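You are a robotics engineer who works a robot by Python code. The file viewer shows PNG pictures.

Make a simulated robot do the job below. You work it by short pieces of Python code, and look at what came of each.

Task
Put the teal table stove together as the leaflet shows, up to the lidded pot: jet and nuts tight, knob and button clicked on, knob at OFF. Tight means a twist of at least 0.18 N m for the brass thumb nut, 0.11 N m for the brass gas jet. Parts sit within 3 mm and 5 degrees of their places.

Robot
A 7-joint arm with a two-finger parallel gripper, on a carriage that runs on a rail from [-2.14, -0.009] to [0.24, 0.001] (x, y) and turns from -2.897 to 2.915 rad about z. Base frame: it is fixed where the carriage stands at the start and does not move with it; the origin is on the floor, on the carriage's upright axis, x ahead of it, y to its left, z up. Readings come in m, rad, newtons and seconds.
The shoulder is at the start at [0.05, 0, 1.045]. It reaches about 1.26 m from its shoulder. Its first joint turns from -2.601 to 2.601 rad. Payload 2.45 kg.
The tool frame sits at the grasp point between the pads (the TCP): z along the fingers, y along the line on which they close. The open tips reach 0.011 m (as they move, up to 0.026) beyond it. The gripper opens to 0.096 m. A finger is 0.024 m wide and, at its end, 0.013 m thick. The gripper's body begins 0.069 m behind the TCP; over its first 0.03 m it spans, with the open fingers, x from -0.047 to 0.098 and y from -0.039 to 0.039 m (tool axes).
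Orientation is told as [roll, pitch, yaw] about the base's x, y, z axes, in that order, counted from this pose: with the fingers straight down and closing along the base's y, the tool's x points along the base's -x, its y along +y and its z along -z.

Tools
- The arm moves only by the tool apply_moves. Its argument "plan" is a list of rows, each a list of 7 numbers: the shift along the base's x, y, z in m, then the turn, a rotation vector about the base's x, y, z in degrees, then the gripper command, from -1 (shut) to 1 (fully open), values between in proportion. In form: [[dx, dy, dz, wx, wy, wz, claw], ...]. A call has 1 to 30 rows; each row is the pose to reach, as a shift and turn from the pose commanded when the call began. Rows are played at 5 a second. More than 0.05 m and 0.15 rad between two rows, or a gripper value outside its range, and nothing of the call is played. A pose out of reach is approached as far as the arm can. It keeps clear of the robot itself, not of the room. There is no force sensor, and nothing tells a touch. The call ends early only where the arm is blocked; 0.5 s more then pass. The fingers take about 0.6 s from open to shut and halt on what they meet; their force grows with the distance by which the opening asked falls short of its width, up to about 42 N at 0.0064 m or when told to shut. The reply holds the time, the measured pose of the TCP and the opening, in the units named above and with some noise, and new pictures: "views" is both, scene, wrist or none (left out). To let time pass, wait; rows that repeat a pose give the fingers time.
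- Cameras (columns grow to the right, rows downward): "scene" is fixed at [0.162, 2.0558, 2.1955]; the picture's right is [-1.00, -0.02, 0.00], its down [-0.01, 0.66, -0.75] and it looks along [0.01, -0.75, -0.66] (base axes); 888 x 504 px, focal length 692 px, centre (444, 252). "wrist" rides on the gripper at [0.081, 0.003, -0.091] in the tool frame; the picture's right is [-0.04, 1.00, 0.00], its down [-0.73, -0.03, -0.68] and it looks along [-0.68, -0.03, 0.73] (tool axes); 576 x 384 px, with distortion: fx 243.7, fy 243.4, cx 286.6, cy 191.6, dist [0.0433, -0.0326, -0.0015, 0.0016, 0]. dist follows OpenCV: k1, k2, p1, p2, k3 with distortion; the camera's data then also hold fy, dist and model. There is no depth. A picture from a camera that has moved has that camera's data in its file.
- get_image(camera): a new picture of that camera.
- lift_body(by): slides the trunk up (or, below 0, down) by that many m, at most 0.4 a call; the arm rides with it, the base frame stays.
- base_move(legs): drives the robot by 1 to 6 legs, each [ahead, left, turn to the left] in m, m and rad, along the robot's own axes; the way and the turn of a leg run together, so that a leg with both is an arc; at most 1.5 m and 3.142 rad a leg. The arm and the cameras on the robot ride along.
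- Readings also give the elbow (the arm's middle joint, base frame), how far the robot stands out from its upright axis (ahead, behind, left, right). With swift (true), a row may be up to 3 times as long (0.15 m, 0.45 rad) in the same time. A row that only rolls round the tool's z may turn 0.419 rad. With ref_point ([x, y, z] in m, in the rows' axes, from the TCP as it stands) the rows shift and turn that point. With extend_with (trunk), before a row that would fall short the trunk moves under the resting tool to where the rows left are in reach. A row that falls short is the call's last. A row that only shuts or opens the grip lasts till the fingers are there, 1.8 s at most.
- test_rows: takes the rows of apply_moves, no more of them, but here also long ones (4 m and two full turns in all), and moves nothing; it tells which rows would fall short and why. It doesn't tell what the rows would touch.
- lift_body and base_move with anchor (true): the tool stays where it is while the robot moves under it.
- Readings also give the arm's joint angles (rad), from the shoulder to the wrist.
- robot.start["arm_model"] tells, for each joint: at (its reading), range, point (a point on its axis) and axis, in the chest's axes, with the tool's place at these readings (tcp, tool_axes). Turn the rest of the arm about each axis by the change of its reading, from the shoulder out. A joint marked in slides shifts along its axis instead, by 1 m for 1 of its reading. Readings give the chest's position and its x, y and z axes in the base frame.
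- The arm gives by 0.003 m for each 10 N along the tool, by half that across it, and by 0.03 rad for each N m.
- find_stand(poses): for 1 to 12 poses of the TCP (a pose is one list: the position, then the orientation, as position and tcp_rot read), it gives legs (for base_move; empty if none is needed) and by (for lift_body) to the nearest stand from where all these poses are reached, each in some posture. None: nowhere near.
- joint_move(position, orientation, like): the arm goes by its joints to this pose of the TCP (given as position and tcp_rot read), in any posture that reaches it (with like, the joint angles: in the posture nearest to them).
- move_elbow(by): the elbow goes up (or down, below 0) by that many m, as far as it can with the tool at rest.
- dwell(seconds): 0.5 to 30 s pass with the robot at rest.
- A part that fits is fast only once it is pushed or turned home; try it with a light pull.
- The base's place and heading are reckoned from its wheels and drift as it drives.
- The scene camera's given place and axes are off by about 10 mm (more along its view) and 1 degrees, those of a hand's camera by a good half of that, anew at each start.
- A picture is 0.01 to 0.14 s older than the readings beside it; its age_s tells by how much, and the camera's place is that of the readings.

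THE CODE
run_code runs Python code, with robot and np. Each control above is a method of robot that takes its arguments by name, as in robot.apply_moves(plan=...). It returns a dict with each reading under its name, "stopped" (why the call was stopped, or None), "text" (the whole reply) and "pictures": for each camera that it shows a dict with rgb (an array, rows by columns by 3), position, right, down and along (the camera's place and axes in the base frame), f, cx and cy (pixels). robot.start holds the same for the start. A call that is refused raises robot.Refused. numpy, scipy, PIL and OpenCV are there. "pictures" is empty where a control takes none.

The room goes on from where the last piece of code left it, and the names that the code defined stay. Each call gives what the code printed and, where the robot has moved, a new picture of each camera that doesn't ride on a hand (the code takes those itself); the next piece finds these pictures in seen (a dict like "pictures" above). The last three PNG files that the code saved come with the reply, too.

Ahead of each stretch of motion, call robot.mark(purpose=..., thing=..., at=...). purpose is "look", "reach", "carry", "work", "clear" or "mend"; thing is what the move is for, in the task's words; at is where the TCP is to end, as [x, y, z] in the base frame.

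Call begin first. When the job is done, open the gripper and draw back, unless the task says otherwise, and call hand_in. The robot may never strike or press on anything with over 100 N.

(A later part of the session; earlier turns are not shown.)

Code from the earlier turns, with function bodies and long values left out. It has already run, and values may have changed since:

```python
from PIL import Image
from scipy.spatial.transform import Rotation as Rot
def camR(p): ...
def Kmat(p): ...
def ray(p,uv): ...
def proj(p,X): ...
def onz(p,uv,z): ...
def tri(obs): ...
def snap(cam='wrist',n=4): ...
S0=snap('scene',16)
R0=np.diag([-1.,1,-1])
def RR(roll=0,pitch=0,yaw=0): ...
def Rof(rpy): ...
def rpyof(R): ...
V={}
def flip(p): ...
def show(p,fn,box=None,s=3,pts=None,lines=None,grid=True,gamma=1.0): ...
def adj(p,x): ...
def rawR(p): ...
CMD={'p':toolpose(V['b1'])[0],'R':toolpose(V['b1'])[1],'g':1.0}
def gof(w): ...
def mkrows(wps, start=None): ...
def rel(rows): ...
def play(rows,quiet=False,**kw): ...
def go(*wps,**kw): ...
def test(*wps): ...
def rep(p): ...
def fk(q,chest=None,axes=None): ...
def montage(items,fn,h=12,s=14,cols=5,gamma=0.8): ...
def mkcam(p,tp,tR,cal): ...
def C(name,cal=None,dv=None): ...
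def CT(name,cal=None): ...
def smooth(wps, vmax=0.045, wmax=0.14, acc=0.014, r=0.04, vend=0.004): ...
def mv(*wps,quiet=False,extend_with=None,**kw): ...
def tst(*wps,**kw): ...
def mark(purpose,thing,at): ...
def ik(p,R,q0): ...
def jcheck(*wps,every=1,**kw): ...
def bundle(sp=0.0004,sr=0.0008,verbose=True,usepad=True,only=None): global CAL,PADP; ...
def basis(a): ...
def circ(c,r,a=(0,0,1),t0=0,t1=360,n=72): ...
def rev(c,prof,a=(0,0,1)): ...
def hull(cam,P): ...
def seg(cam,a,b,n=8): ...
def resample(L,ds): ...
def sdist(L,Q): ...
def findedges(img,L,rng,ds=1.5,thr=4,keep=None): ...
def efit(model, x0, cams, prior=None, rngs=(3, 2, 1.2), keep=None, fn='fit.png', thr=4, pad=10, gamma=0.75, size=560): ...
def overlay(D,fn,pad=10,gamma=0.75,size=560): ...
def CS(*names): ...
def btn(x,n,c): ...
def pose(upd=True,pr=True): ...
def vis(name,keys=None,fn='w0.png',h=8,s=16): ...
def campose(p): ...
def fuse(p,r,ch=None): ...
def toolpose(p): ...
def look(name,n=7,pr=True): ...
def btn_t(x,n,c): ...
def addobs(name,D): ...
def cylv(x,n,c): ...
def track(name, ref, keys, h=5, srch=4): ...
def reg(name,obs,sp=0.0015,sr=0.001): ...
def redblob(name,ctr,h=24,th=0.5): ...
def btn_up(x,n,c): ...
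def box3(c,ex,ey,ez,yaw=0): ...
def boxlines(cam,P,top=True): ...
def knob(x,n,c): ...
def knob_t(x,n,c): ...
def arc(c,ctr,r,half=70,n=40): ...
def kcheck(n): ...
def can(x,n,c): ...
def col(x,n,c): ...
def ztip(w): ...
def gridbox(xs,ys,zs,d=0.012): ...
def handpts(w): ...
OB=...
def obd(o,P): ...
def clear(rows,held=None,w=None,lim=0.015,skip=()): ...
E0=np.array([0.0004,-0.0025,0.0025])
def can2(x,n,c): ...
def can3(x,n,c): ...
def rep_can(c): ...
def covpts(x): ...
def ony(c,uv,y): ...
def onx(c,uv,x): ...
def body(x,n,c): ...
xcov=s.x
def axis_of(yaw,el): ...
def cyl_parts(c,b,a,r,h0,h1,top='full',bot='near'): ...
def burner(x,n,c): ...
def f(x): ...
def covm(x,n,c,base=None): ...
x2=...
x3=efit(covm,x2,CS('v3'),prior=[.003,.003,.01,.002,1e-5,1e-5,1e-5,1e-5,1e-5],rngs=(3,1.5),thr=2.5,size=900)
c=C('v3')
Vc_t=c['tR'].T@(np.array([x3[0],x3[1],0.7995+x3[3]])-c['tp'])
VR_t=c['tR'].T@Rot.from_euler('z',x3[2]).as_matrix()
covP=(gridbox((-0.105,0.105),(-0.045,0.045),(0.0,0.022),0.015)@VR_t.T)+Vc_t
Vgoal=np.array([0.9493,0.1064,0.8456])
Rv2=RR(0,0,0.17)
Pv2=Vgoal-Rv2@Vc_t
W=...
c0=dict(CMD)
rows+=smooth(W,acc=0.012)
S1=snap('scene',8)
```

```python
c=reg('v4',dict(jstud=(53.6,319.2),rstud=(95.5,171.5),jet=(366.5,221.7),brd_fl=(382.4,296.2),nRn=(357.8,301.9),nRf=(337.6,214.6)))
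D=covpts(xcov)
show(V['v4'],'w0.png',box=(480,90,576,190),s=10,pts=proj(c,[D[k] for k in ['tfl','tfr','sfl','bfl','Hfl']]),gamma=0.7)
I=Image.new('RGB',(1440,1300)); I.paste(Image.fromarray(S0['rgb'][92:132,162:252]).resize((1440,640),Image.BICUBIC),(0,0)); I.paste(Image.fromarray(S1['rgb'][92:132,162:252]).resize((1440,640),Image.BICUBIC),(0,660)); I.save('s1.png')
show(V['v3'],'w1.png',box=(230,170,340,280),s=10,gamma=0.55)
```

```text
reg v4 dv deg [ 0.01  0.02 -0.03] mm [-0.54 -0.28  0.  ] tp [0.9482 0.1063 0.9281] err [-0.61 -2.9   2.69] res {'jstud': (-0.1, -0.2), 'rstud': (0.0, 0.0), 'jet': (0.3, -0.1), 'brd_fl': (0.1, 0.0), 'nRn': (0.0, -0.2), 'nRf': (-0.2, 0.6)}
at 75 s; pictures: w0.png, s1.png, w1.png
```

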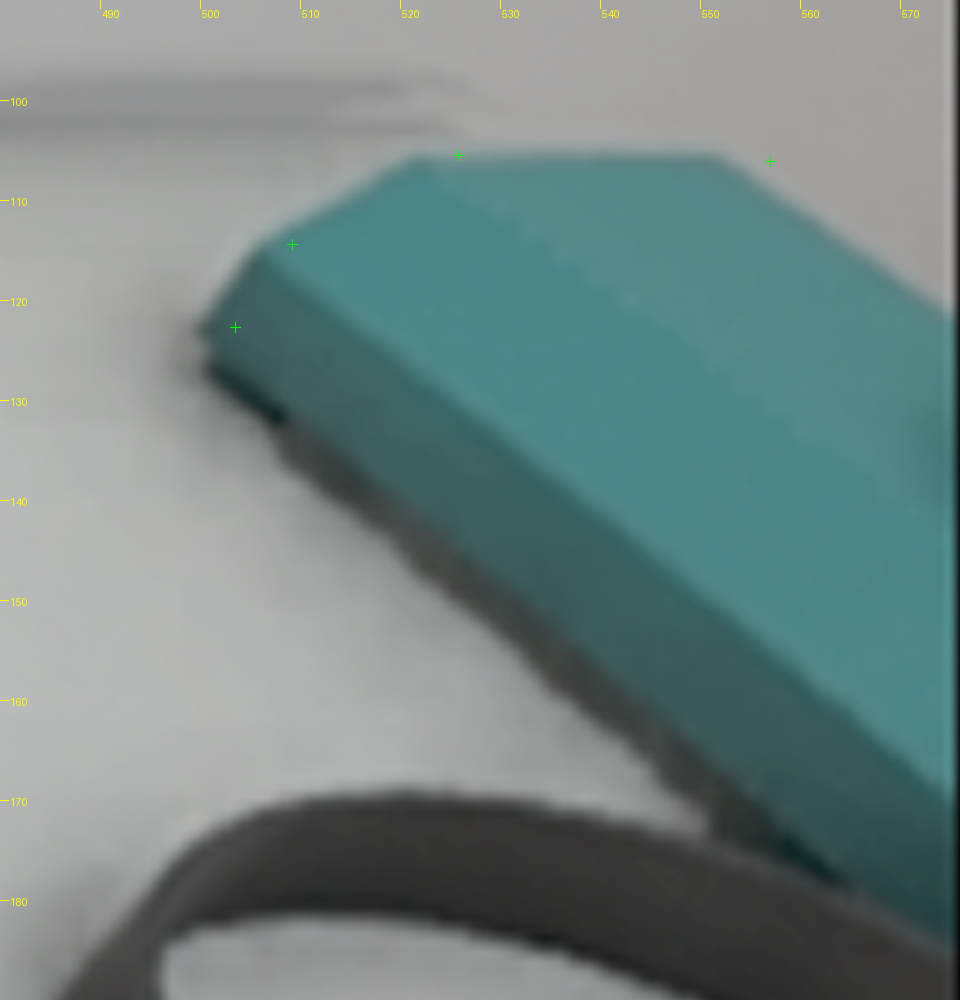

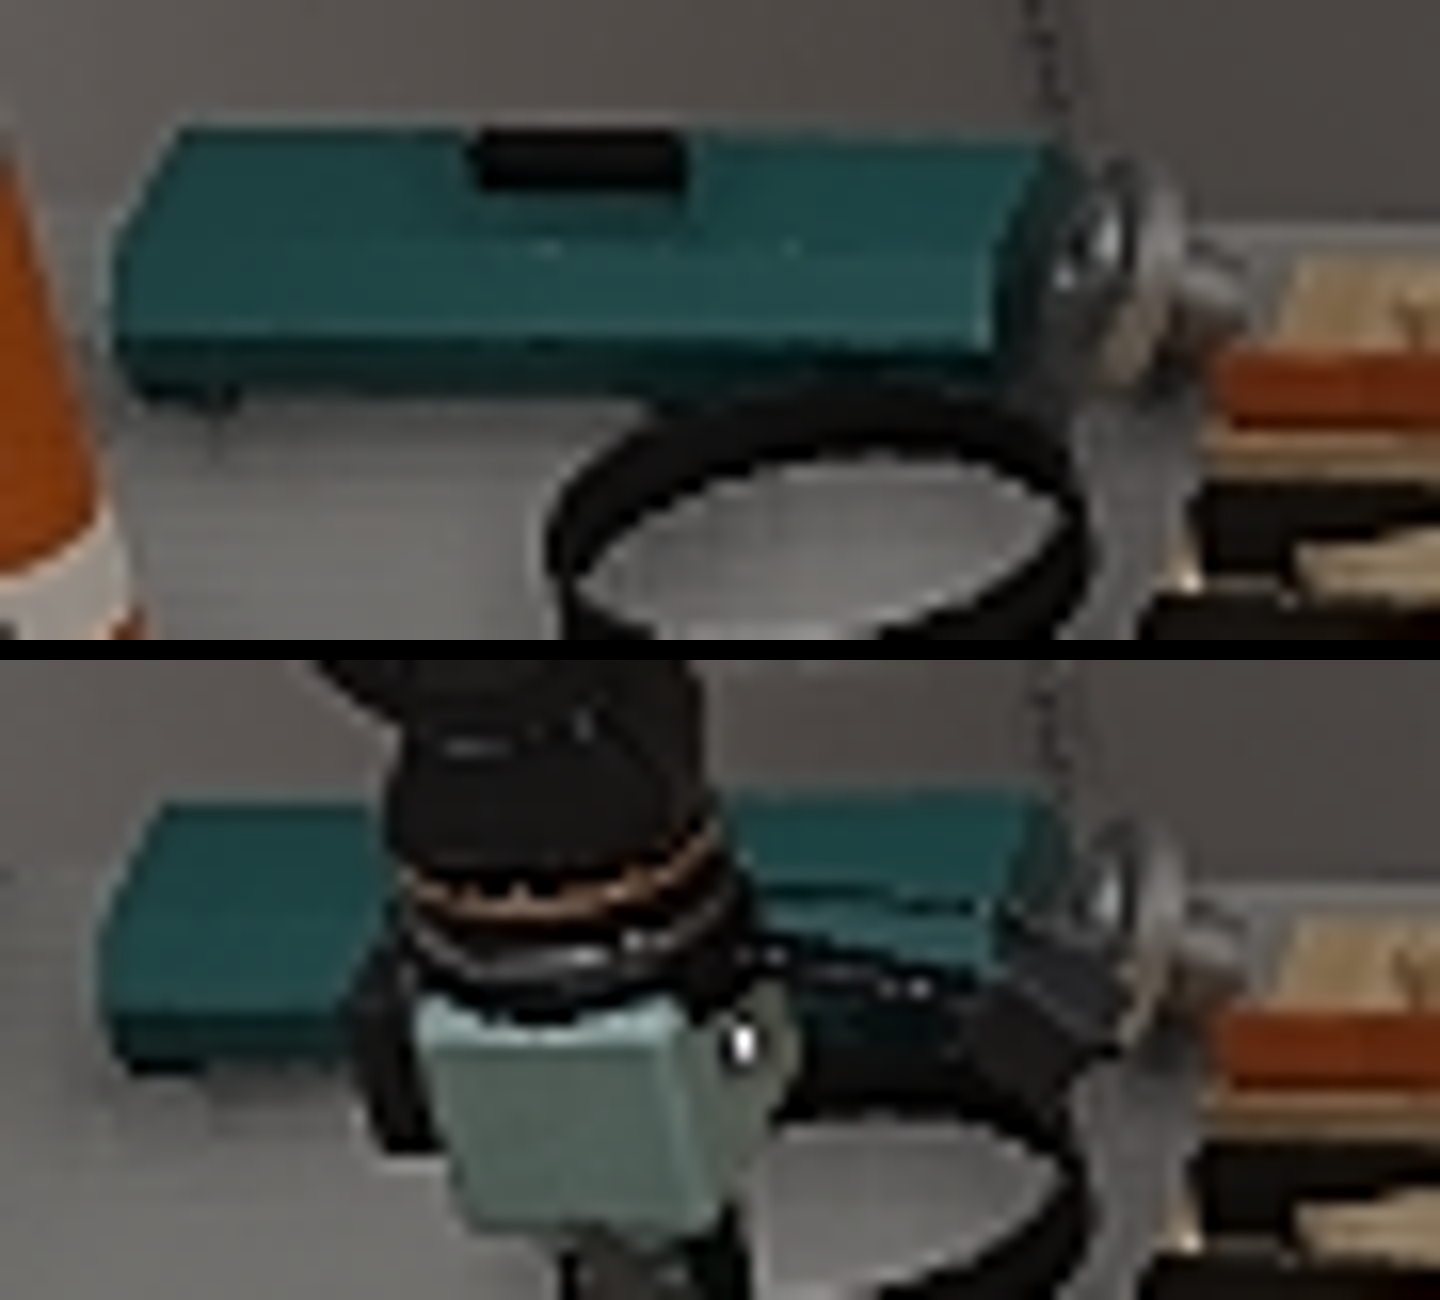

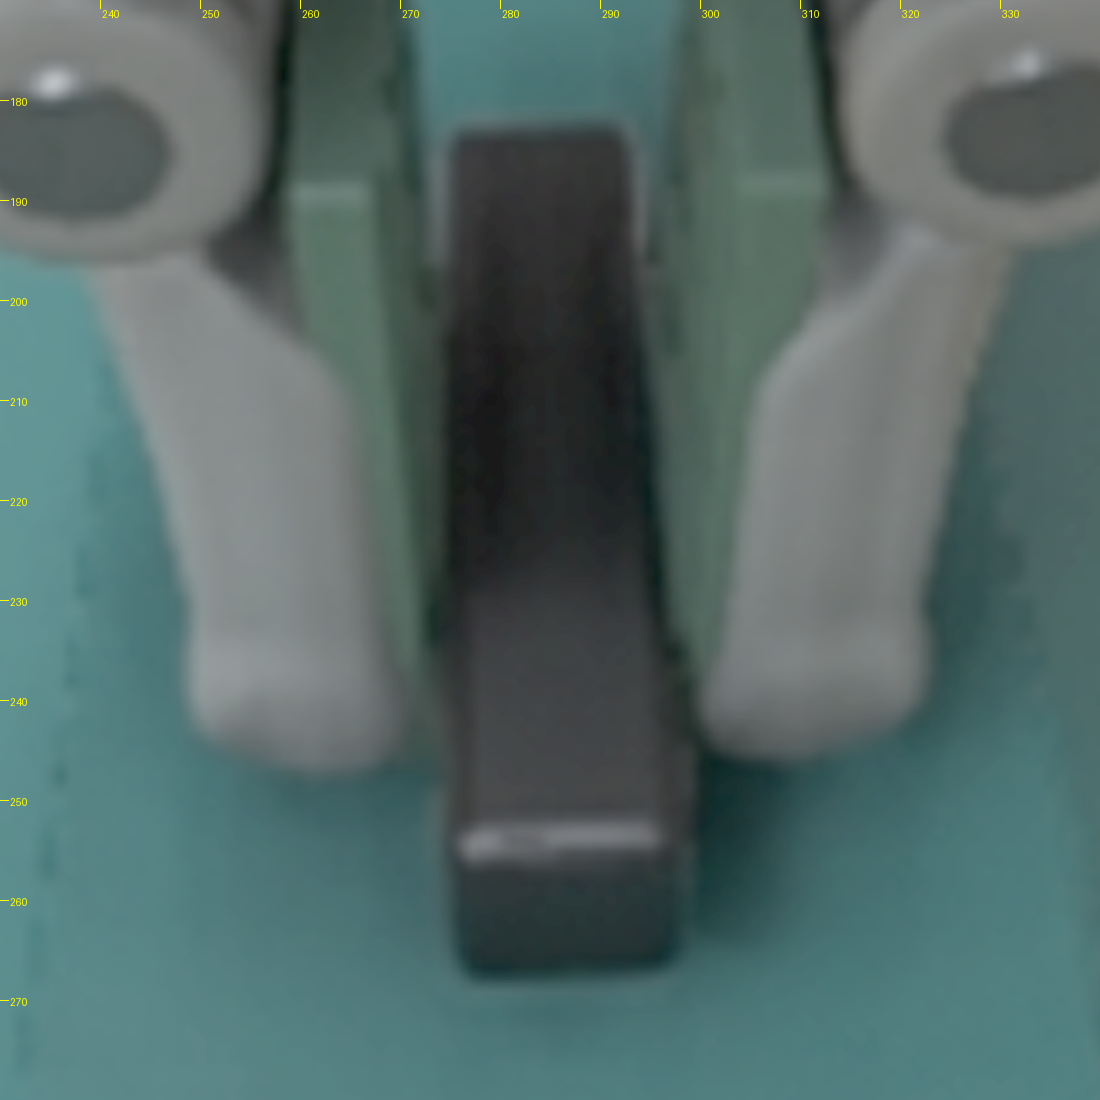

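```python
xcov[[6,7,8]]+=0.0; xcov[12]=0.8510; xcov[10]=0.048; xcov[9]=0; xcov[4]=0.09; xcov[5]=0.0535
def cov4(x,n,c):
    xx=xcov.copy(); xx[:3]=x[:3]; D=covpts(xx); L=lambda a,b,t0=0,t1=1: seg(c,D[a]+(D[b]-D[a])*t0,D[a]+(D[b]-D[a])*t1,12)
    return [L('tfl','tfr',.1,.9),L('sfl','tfl',.1,.9),L('sfl','snl',0.02,0.45),L('tfr','tnr',0.02,0.13),L('bfl','sfl',.1,.9)]
x=efit(cov4,[1.108,-0.299,0.035],CS('v4'),prior=[.005,.005,.05],rngs=(3,1.5),fn=None); print(np.degrees(x[2])); xcov[:3]=x
Pv=np.array([x[0],x[1],0.8643]); Rv=RR(0,0,np.degrees(x[2]))
OB['cover']=('b',1.0,1.215,-0.348,-0.25,0.8372)
W=[dict(p=CMD['p']+[0.01,-0.03,0.02],r=0.03),dict(p=Pv+[-0.02,0.04,0.06]-E0,g=gof(0.024),R=Rv,r=0.04),dict(p=Pv+[0,0,0.015]-E0)]
rows=smooth(W); clear(rows)
mark('mend','cover',Pv); play(rows)
look('v5')
def cov5(x,n,c):
    xx=xcov.copy(); xx[:3]=x[:3]; xx[[6,7,8,12]]+=x[3]; D=covpts(xx); L=lambda a,b,t0=0,t1=1: seg(c,D[a]+(D[b]-D[a])*t0,D[a]+(D[b]-D[a])*t1,12)
    return [L('tfl','tfr',0.3,0.7),L('snl','sfl',0.25,0.55),L('snr','sfr',0.25,0.55),L('tnl','tfl',0.25,0.42),L('tnr','tfr',0.25,0.42),L('Hfl','Hfr',.1,.9),L('hnl','hnr',.1,.9)]
x5=efit(cov5,[*xcov[:3],0],CS('v5'),prior=[.005,.005,.05,.002],rngs=(4,2,1.5),thr=2.5,size=900); print(np.degrees(x5[2]))
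```

```text
fit [ 1.107  -0.2978  0.055 ] sd [0.0007 0.0013 0.0209] rms px 0.16 n 80
3.153567800005136
clearance mm (row of 13): {}
t 78.6 cmd [ 1.1066 -0.2953  0.8768] [-0.    0.    3.15] read [1.1062, -0.3004, 0.8794] [0.   0.11 3.27] w 0.0235 q [0.34, 1.463, 0.227, 0.229, 0.0, -1.464, -0.398]
v5 pose [ 1.1066 -0.2989  0.8796] [-0.02  0.08  3.39] err mm [ 0.  -3.5  2.8] deg [-0.02  0.07  0.24] spread [1.3 1.2 1.8]
fit [ 1.1082 -0.2971  0.0516 -0.0003] sd [0.0003 0.0001 0.0042 0.0002] rms px 0.41 n 273
2.957415134904495
at 79 s; pictures: scene, fit.png
```

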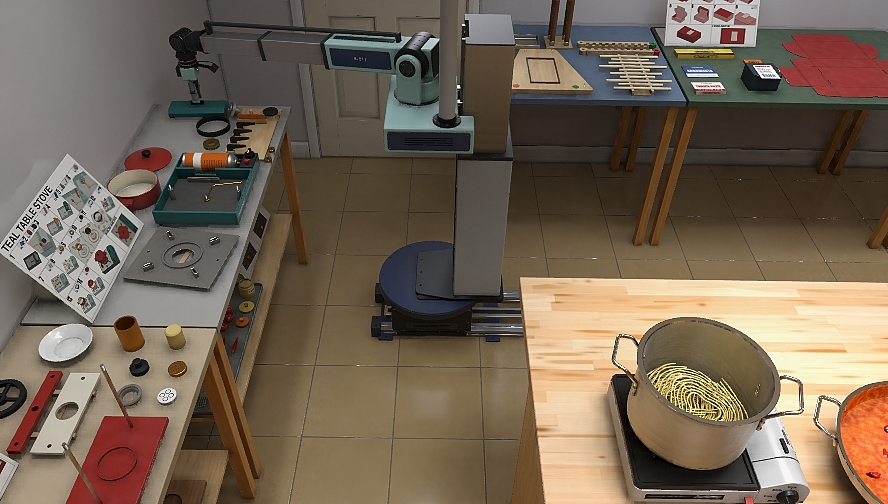

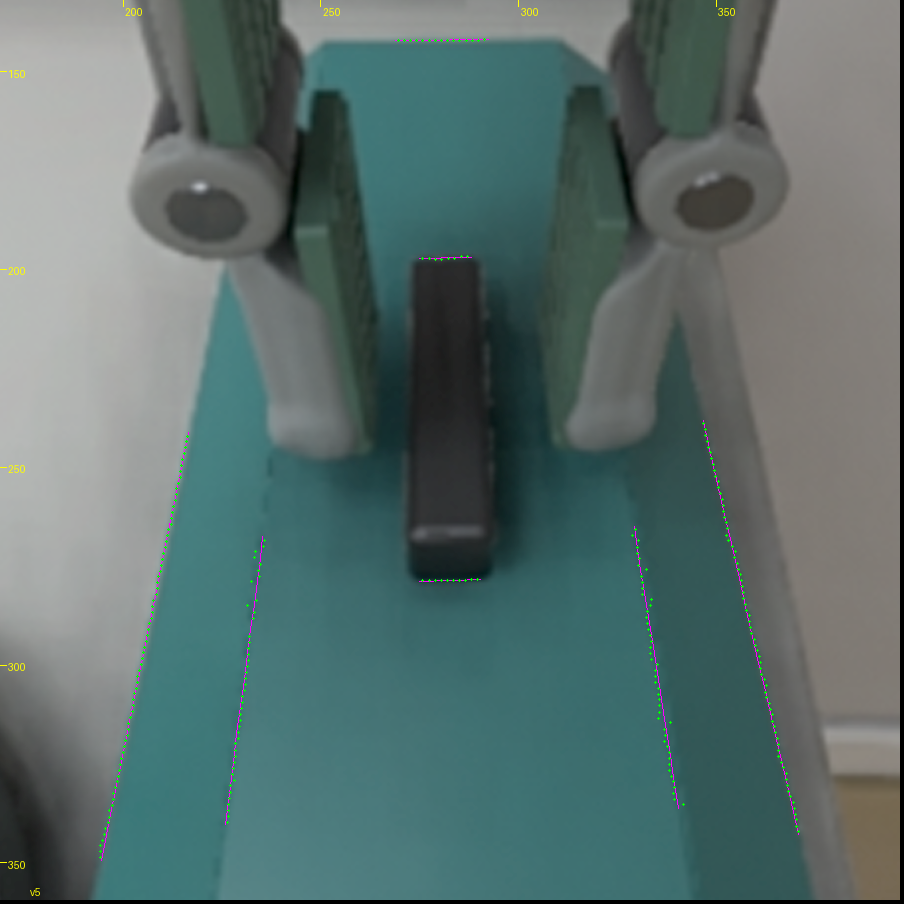

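```python
c=C('v5'); d=np.array([x5[0],x5[1],0.8372+x5[3]+0.0268])-c['tp']; print(d)
mv(dict(p=CMD['p']+d,R=RR(0,0,2.9),g=gof(0.018)),acc=0.005,vend=0.002,quiet=True)
go(dict(g=-1))
look('v6',5)
go(dict(p=CMD['p']+[0.001,0,0.012],v=0.003))
look('v7',5)
montage([('v3',(285,235)),('v6',(285,235)),('v7',(285,235))],'w0.png',h=58,s=5,cols=3,gamma=0.55)
show(V['v7'],'w1.png')
```

```text
[ 0.0016  0.0018 -0.0159]
t 80.7 cmd [ 1.1082 -0.2935  0.8609] [0.  0.  2.9] read [1.1081, -0.2973, 0.8652] [-0.11  0.    2.86] w 0.0119 q [0.337, 1.447, 0.229, 0.229, -0.002, -1.447, -0.384]
v6 pose [ 1.1081 -0.2967  0.8649] [-0.13  0.01  2.9 ] err mm [-0.  -3.2  4. ] deg [-0.13  0.01 -0.  ] spread [0.7 1.2 0.9]
t 82.1 cmd [ 1.1092 -0.2935  0.8729] [0.  0.  2.9] read [1.1083, -0.2982, 0.8748] [-0.11  0.    2.86] w 0.0119 q [0.337, 1.457, 0.229, 0.229, -0.002, -1.457, -0.384]
v7 pose [ 1.1086 -0.2971  0.8739] [-0.13  0.05  2.86] err mm [-0.6 -3.6  1. ] deg [-0.13  0.04 -0.04] spread [1.5 1.  0.4]
at 82 s; pictures: scene, w0.png, w1.png
```

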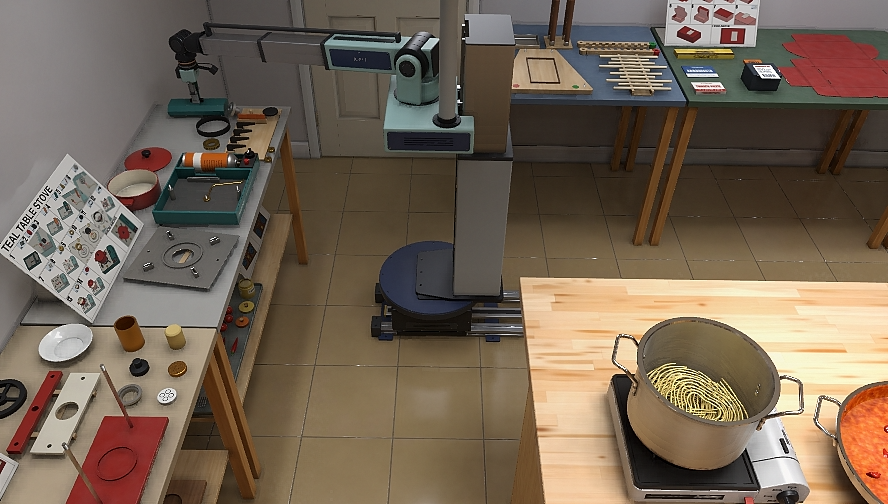

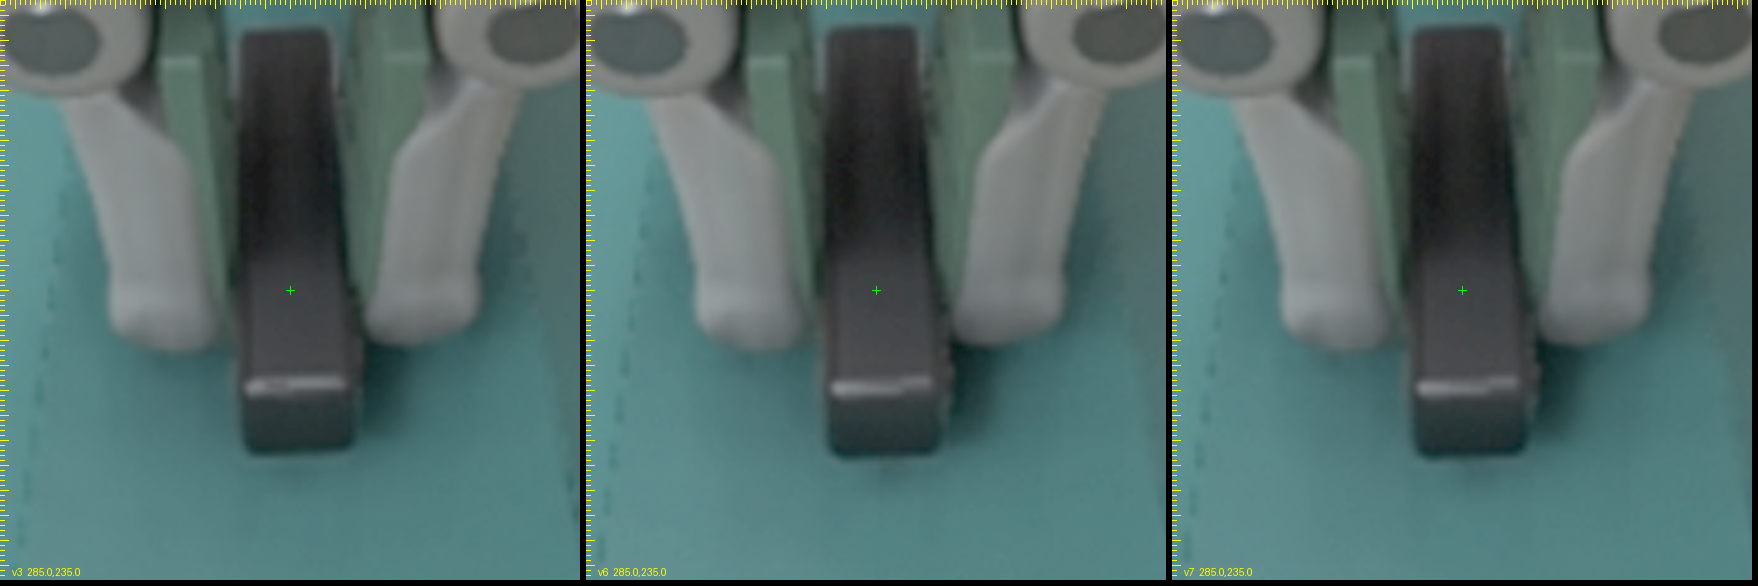

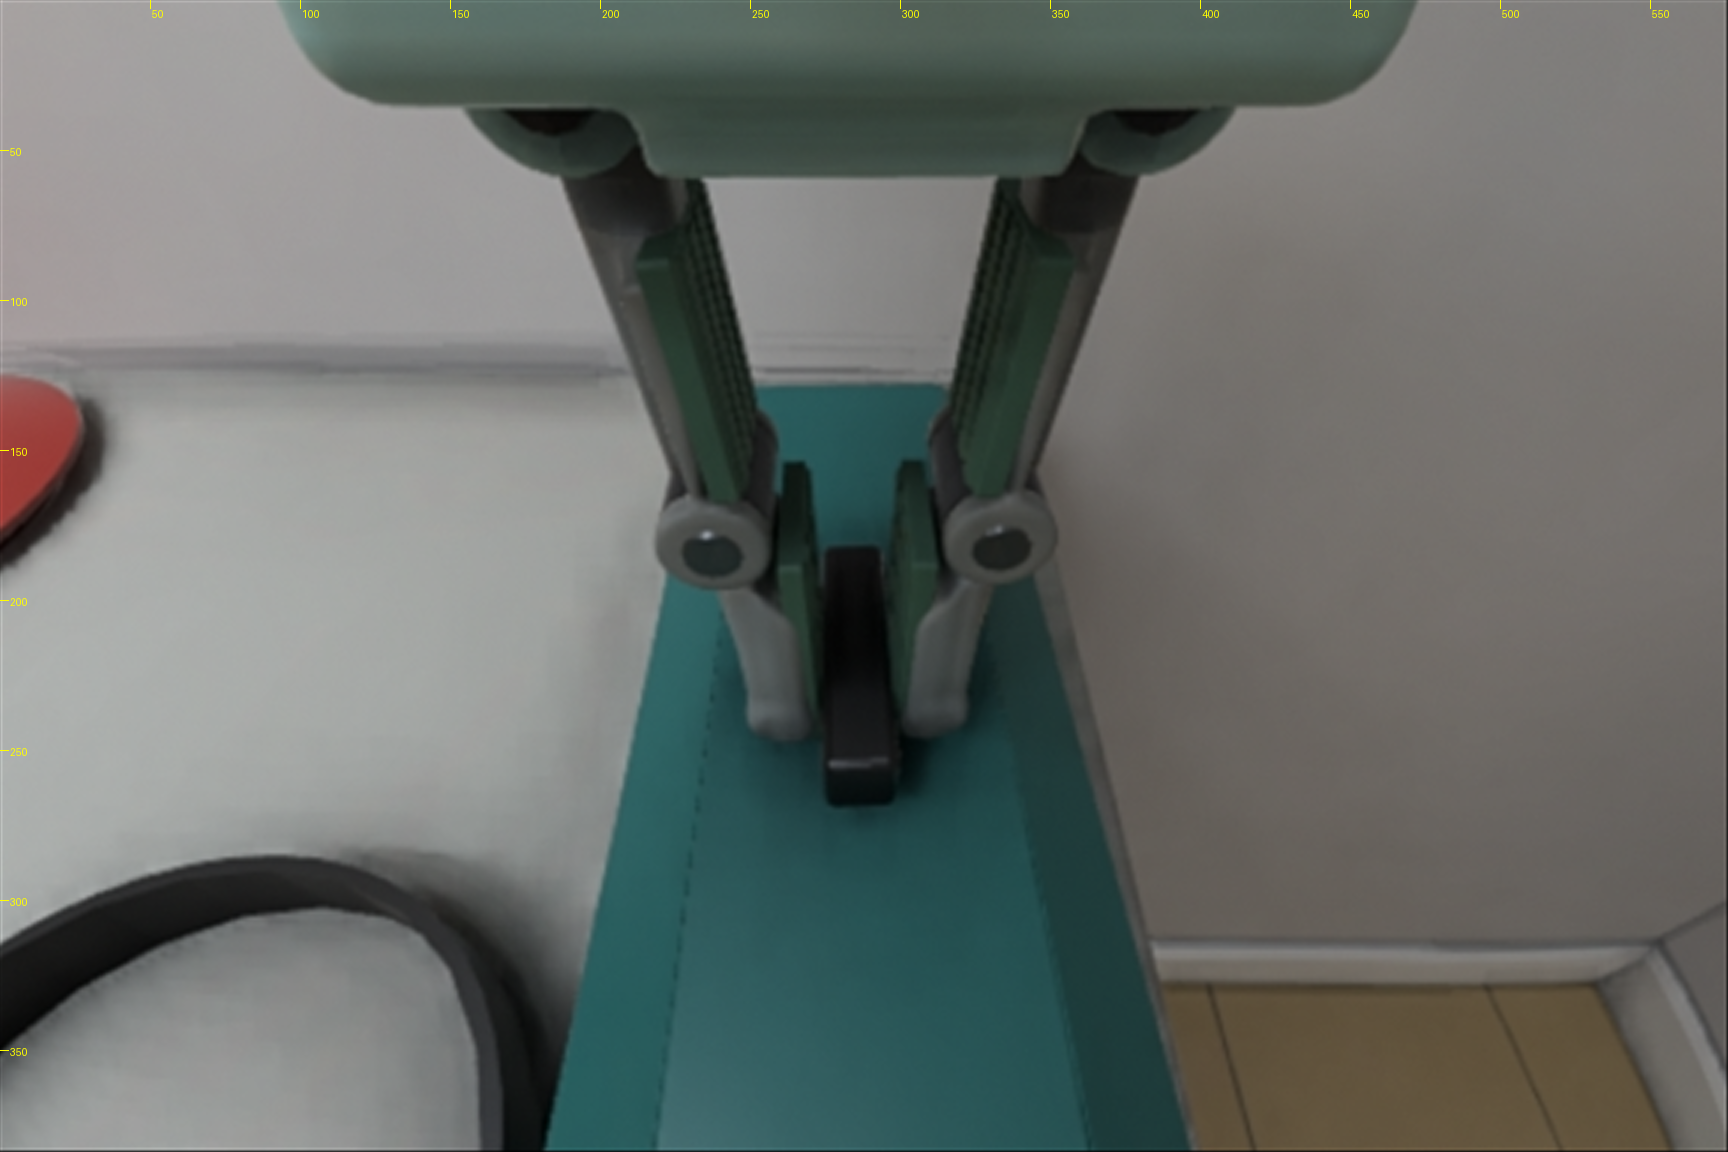

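```python
def cov_inhand(name):
    cam=dict(C('v6'),rgb=V[name]['rgb'])
    x=efit(lambda x,n,c:cov5(x,n,c),[*x5[:3],0],{name:cam},prior=[.003,.003,.02,.002],rngs=(3,1.5),thr=2.5,fn=None)
    c=C('v6'); Vc=c['tR'].T@(np.array([x[0],x[1],0.7995+x[3]])-c['tp']); VR=c['tR'].T@Rot.from_euler('z',x[2]).as_matrix(); print(name,Vc,np.degrees(Rot.from_matrix(R0@VR).as_rotvec())); return Vc,VR
cov_inhand('v6'); cov_inhand('v7')
mark('carry','cover',Pv2)
mv(dict(p=CMD['p']+[0,0,0.03],r=0.02),dict(p=CMD['p']+[-0.01,0.025,0.07],R=RR(0,0,2)),acc=0.006,vmax=0.02)
look('v8',5); Vc_t,VR_t=cov_inhand('v8')
S1=snap('scene',8); Image.fromarray(S1['rgb'][80:135,160:250]).resize((1440,880),Image.BICUBIC).save('s1.png')
```

```text
fit [ 1.1082 -0.2969  0.0506  0.0004] sd [0.0002 0.0001 0.0037 0.0002] rms px 0.41 n 297
v6 [-0.    -0.     0.065] [ 0.1271 -0.0129  0.0013]
fit [ 1.1082 -0.2969  0.0499  0.0005] sd [0.0002 0.0001 0.0037 0.0002] rms px 0.43 n 296
v7 [-0.     -0.0001  0.0649] [ 0.1271 -0.0128 -0.0392]
t 83.8 cmd [ 1.0992 -0.2685  0.9429] [0. 0. 2.] read [1.1001, -0.2723, 0.9455] [-0.06  0.11  1.83] w 0.0119 q [0.312, 1.534, 0.216, 0.218, -0.002, -1.532, -0.344]
v8 pose [ 1.0994 -0.2707  0.9449] [-0.1   0.04  1.87] err mm [ 0.2 -2.2  1.9] deg [-0.1   0.04 -0.13] spread [0.5 0.7 0.9]
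fit [ 1.1081 -0.2969  0.0513  0.0005] sd [0.0002 0.0001 0.0036 0.0002] rms px 0.47 n 297
v8 [ 0.     -0.      0.0649] [ 0.1271 -0.0129  0.0426]
at 84 s; pictures: scene, s1.png
```

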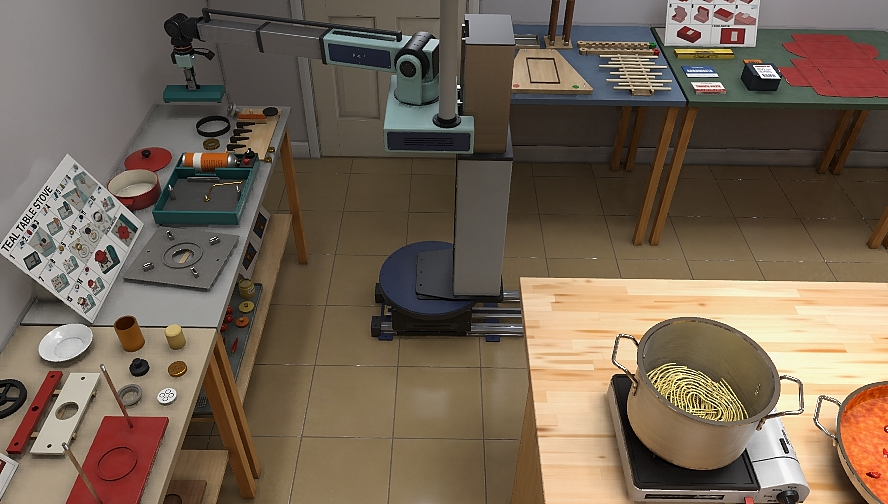

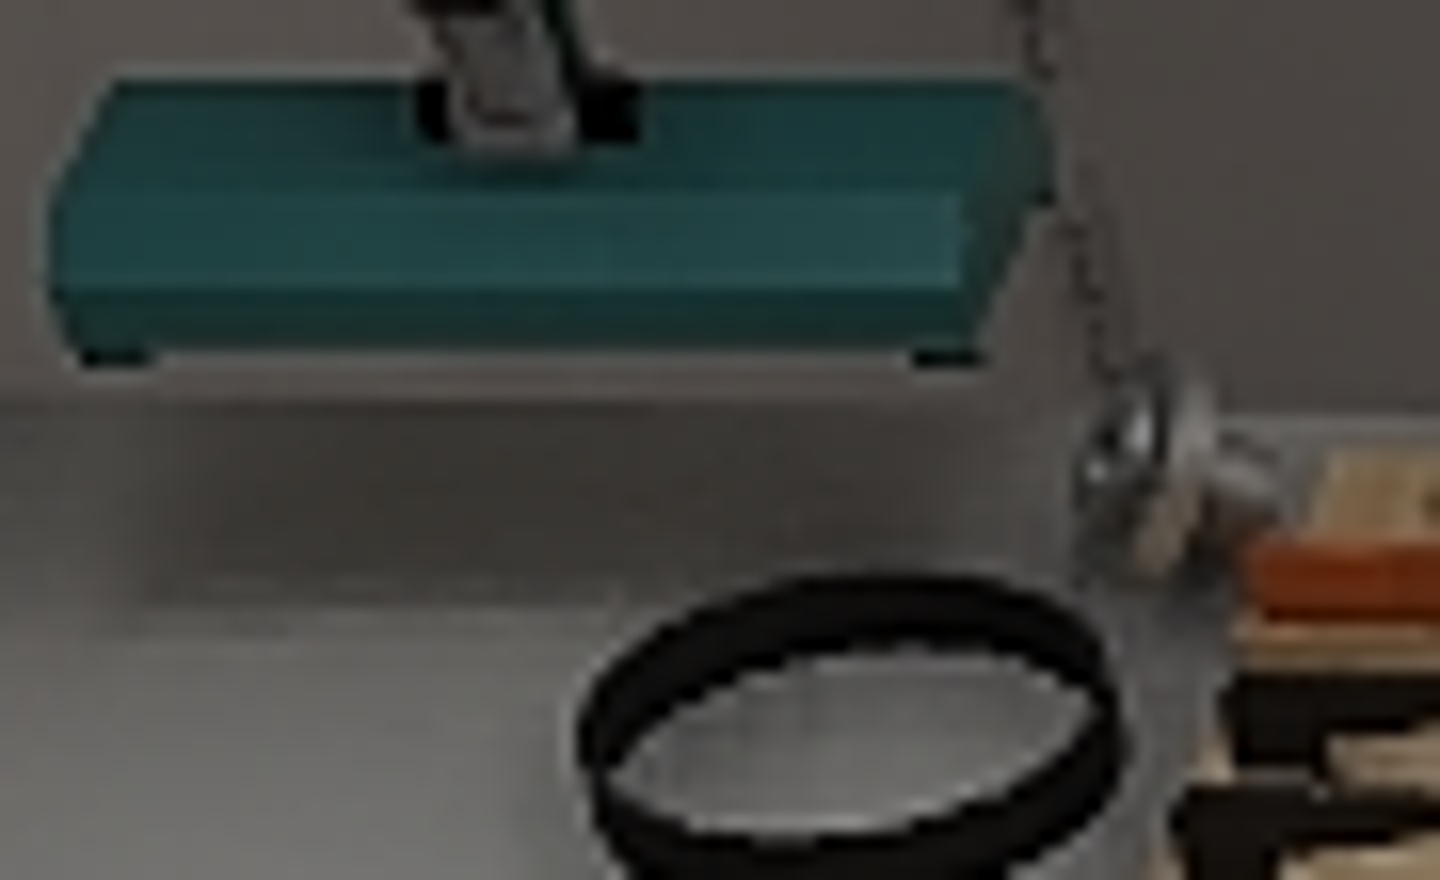

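```python
covP=(gridbox((-0.105,0.105),(-0.045,0.045),(0.0,0.022),0.015)@VR_t.T)+Vc_t
Pv2=Vgoal-Rv2@Vc_t; print(Pv2)
OB.pop('cover')
W=[dict(p=Pv2+[0.03,-0.09,0.068]-E0,R=Rv2,r=0.04),dict(p=Pv2+[0.001,0,0.064]-E0,r=0.015),dict(p=Pv2+[0.001,0,0.014]-E0)]
rows=smooth(W,acc=0.008,vmax=0.035,vend=0.003); clear(rows,held=covP,w=0.0116,skip=['can'])
mark('carry','cover',Pv2); play(rows)
look('v9'); show(V['v9'],'w0.png'); Vc_t,VR_t=cov_inhand('v9')
c=reg('v9',track('v9','v4',['jstud','rstud','brd_fl','jet']))
def repcov(c):
    b=c['tp']+c['tR']@Vc_t; print('cover',b,'to goal mm',(Vgoal-b)*1e3,'rot',np.degrees(Rot.from_matrix(c['tR']@VR_t).as_rotvec())); return b
b=repcov(c)
```

```text
[0.9493 0.1064 0.9105]
clearance mm (row of 17): {'held:knob': (8.8, 15), 'held:panel': (1.8, 16), 'held:stove': (5.0, 16)}
t 87.6 cmd [0.9499 0.1089 0.922 ] [0.   0.   0.17] read [0.949, 0.1059, 0.9239] [-0.06 -0.17  0.34] w 0.0119 q [-0.143, 1.494, 0.124, 0.126, 0.0, -1.491, 0.14]
v9 pose [0.9486 0.1058 0.9234] [-0.02 -0.16  0.34] err mm [-1.3 -3.1  1.4] deg [-0.02 -0.16  0.17] spread [1.4 2.1 0.5]
fit [ 1.1081 -0.2969  0.0505  0.0006] sd [0.0002 0.0001 0.0041 0.0002] rms px 0.46 n 300
v9 [ 0.0001 -0.      0.0648] [ 0.1271 -0.0129 -0.0007]
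reg v9 dv deg [ 0.01 -0.02 -0.  ] mm [ 0.29  0.07 -0.21] tp [0.9489 0.1059 0.9232] err [-1.03 -3.05  1.18] res {'jstud': (0.1, 0.1), 'rstud': (-0.1, -0.1), 'brd_fl': (-0.1, -0.0), 'jet': (0.1, 0.1)}
cover [0.949  0.1059 0.8584] to goal mm [  0.2777   0.5354 -12.7555] rot [ 0.1172 -0.1896  0.3381]
at 88 s; pictures: scene, w0.png
```

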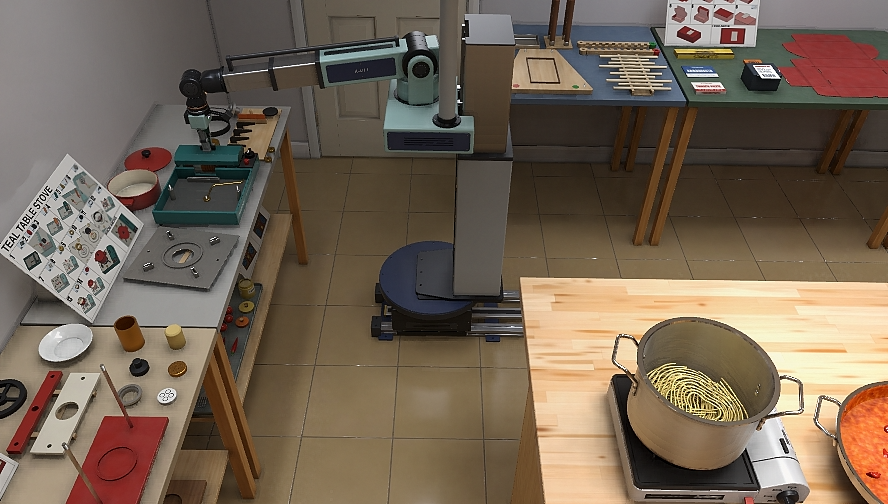

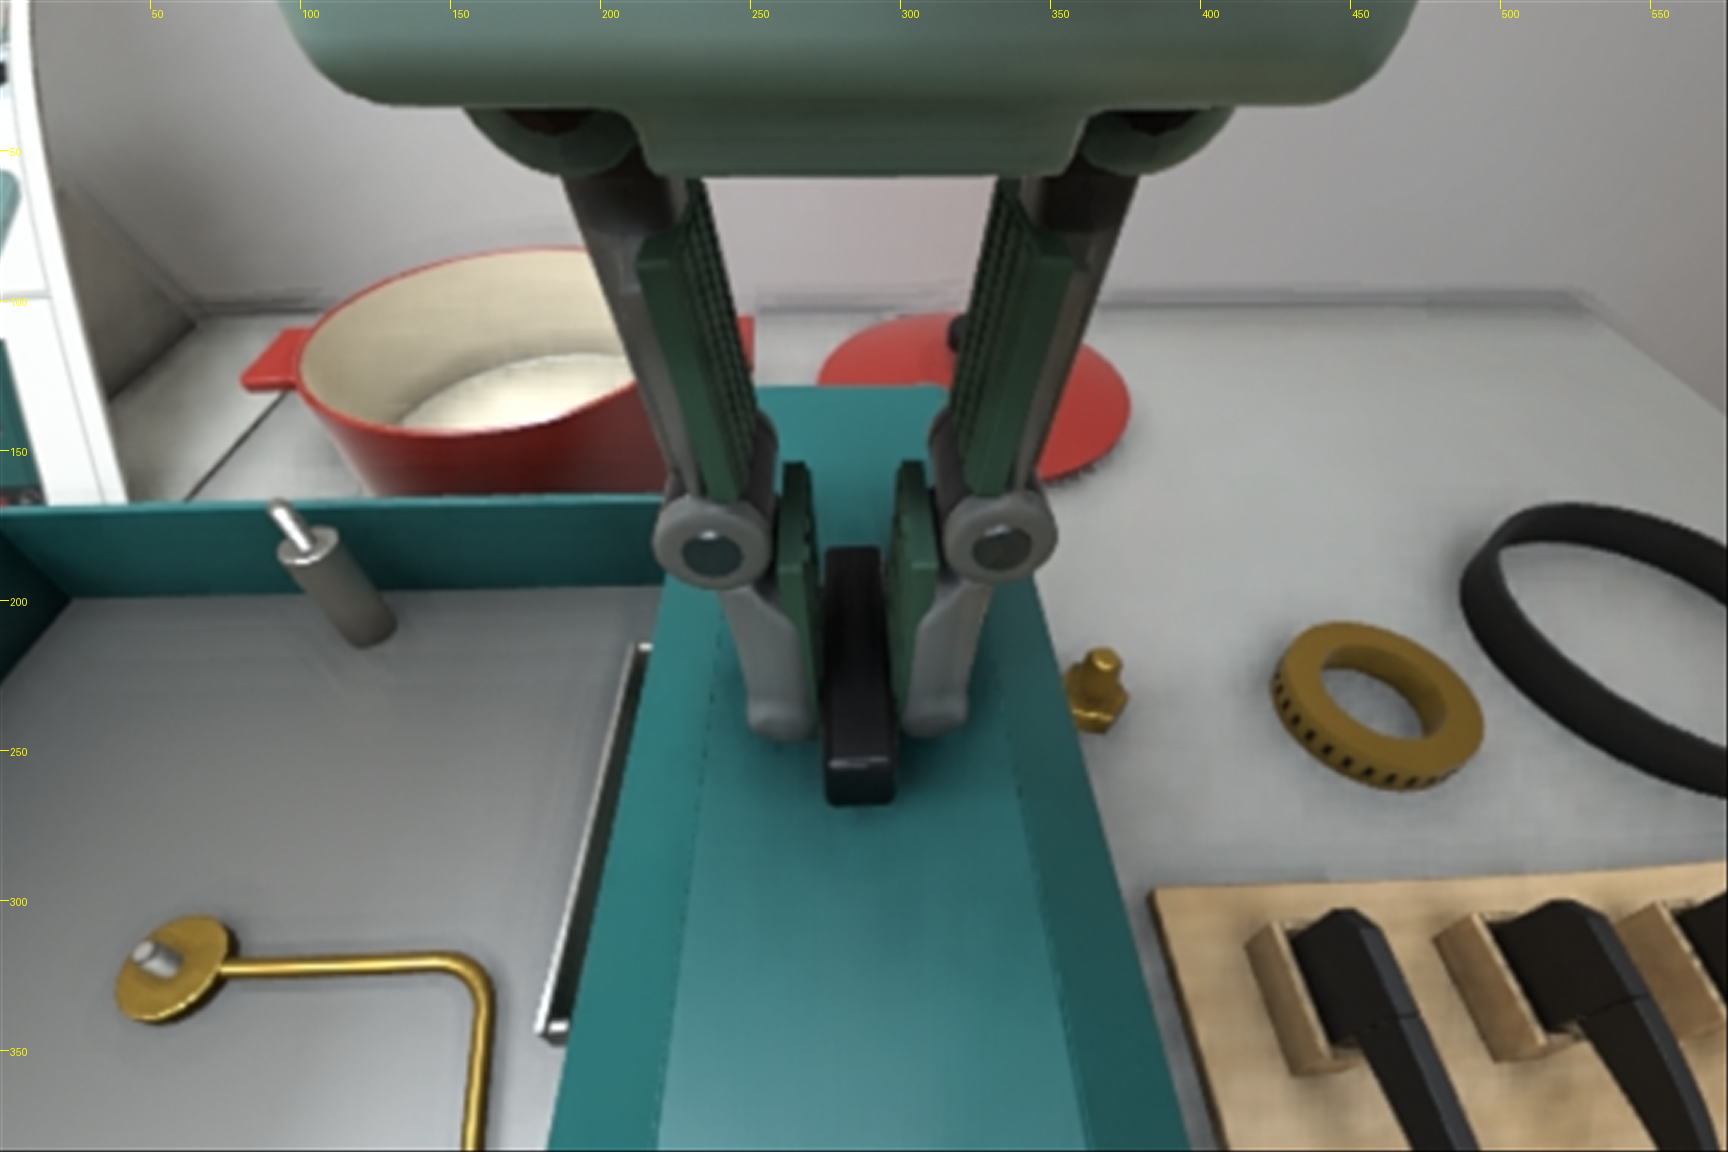

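```python
p0=CMD['p']+[0.0002,0.0006,0]
go(dict(p=p0+[0,0,-0.002],R=RR(0,0,0.05)),dict(p=p0+[0,0,-0.0145],v=0.0025))
look('v10'); Vc_t2,_=cov_inhand('v10'); c=reg('v10',track('v10','v9',['jstud','rstud','brd_fl','jet'])); b=repcov(c); show(V['v10'],'w0.png')
```

```text
t 89.3 cmd [0.9501 0.1095 0.9075] [0.   0.   0.05] read [0.9493, 0.1036, 0.9128] [-0.11 -0.06  0.23] w 0.0119 q [-0.145, 1.477, 0.126, 0.127, 0.0, -1.477, 0.143]
v10 pose [0.9496 0.1059 0.9117] [-0.02 -0.01  0.23] err mm [-0.6 -3.6  4.2] deg [-0.02 -0.01  0.18] spread [1.4 1.8 0.7]
fit [ 1.1073 -0.2965  0.0521  0.0016] sd [0.0003 0.0001 0.004  0.0002] rms px 0.74 n 299
v10 [0.0008 0.0004 0.0638] [ 0.127  -0.013   0.0897]
reg v10 dv deg [ 0.01  0.01 -0.01] mm [-0.28  0.18 -0.53] tp [0.9493 0.1061 0.9112] err [-0.83 -3.43  3.65] res {'jstud': (-0.0, -0.0), 'rstud': (0.0, -0.0), 'brd_fl': (0.1, -0.1), 'jet': (-0.1, 0.1)}
cover [0.9492 0.1061 0.8463] to goal mm [ 0.0805  0.3165 -0.7258] rot [ 0.1166 -0.015   0.2215]
at 89 s; pictures: scene, w0.png
```

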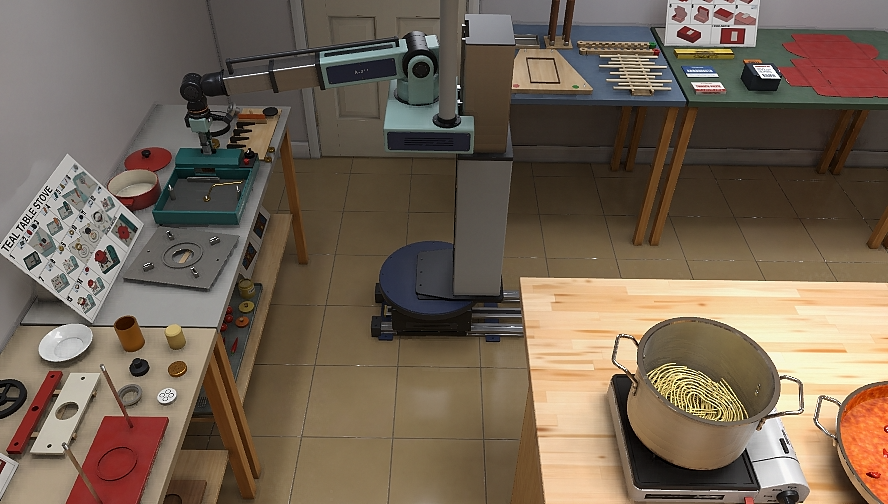

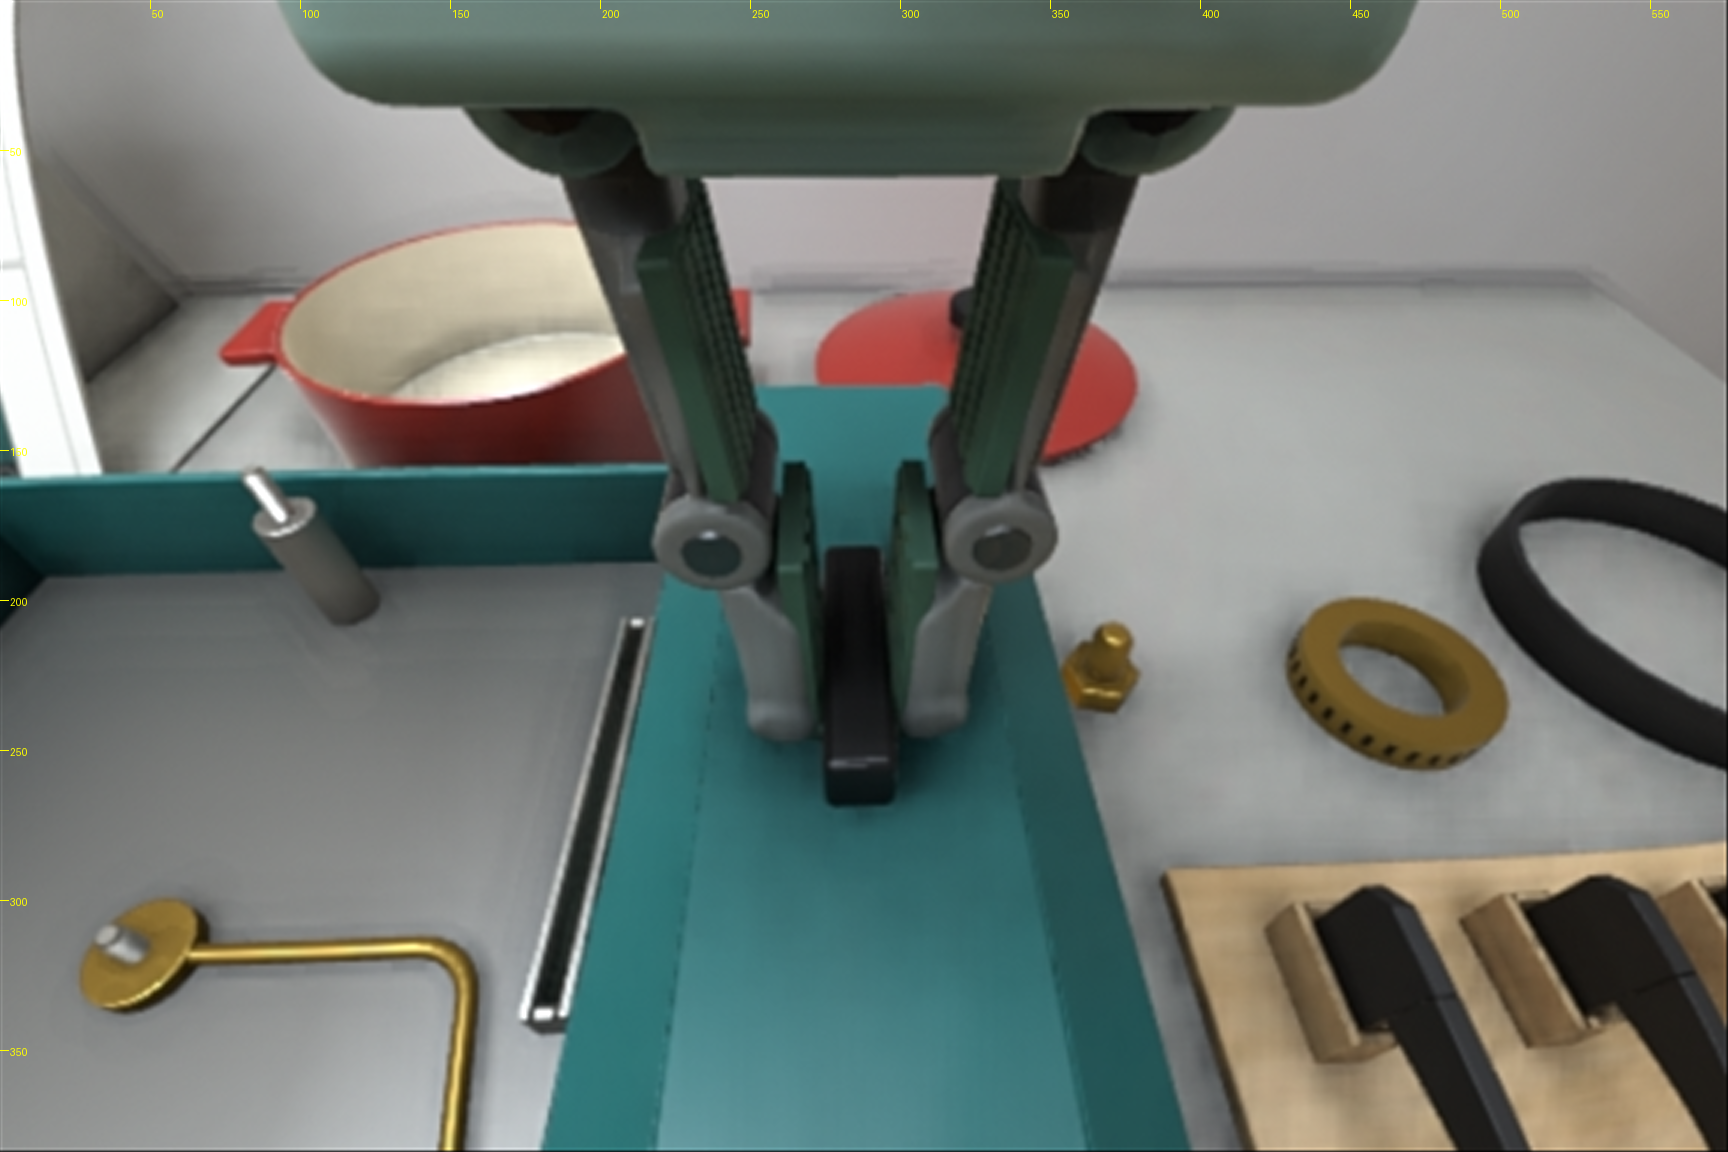

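```python
def hexp(c,af,yaw,z): 
    r=af/np.sqrt(3); t=yaw+np.radians(30+60*np.arange(7)); return np.c_[c[0]+r*np.cos(t),c[1]+r*np.sin(t),np.full(7,z)]
def jetm(x,n,c):
    cx,cy,z0,af,yaw,h1,rn,h2=x
    H=hull(c,np.vstack([hexp((cx,cy),af,yaw,z0),hexp((cx,cy),af,yaw,z0+h1)]))
    N=hull(c,rev([cx,cy,z0],[(rn,h1),(rn,h2-0.002),(rn-0.002,h2)]))
    return [H,N]
best=None
for yw in np.radians([0,15,30,45]):
    x=efit(jetm,[1.0063,0.0261,0.7995,0.02,yw,0.008,0.005,0.0265],CS('v4','v10','c7','c1','b1','st1'),prior=[.002,.002,.001,.003,.5,.003,.002,.003],rngs=(2.5,1.5,1.0),fn=None)
xj=efit(jetm,x,CS('v4','v10','c7','c1','b1','k3'),prior=[.002,.002,.001,.003,.5,.003,.002,.003],rngs=(1.5,1.0)); print(np.degrees(xj[4]))
```

```text
fit [ 1.0068  0.0259  0.7993  0.0207 -0.2448  0.0094  0.0057  0.0273] sd [0.0002 0.0001 0.0004 0.0004 0.0418 0.0006 0.0002 0.0006] rms px 0.44 n 457
fit [ 1.0068  0.0259  0.7993  0.0207 -0.2449  0.0094  0.0057  0.0274] sd [0.0002 0.0001 0.0004 0.0004 0.0416 0.0006 0.0002 0.0006] rms px 0.44 n 458
fit [1.0068 0.0259 0.7993 0.0207 0.8109 0.0093 0.0057 0.0273] sd [0.0002 0.0001 0.0004 0.0004 0.0414 0.0006 0.0002 0.0006] rms px 0.44 n 455
fit [1.0068 0.0259 0.7993 0.0207 0.8012 0.0094 0.0057 0.0273] sd [0.0002 0.0001 0.0004 0.0004 0.0417 0.0006 0.0002 0.0006] rms px 0.44 n 456
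fit [1.0069 0.026  0.7992 0.0207 0.7991 0.0096 0.0058 0.0274] sd [0.0001 0.0001 0.0003 0.0003 0.0362 0.0005 0.0002 0.0005] rms px 0.44 n 502
45.786771925560465
at 89 s; pictures: fit.png
```

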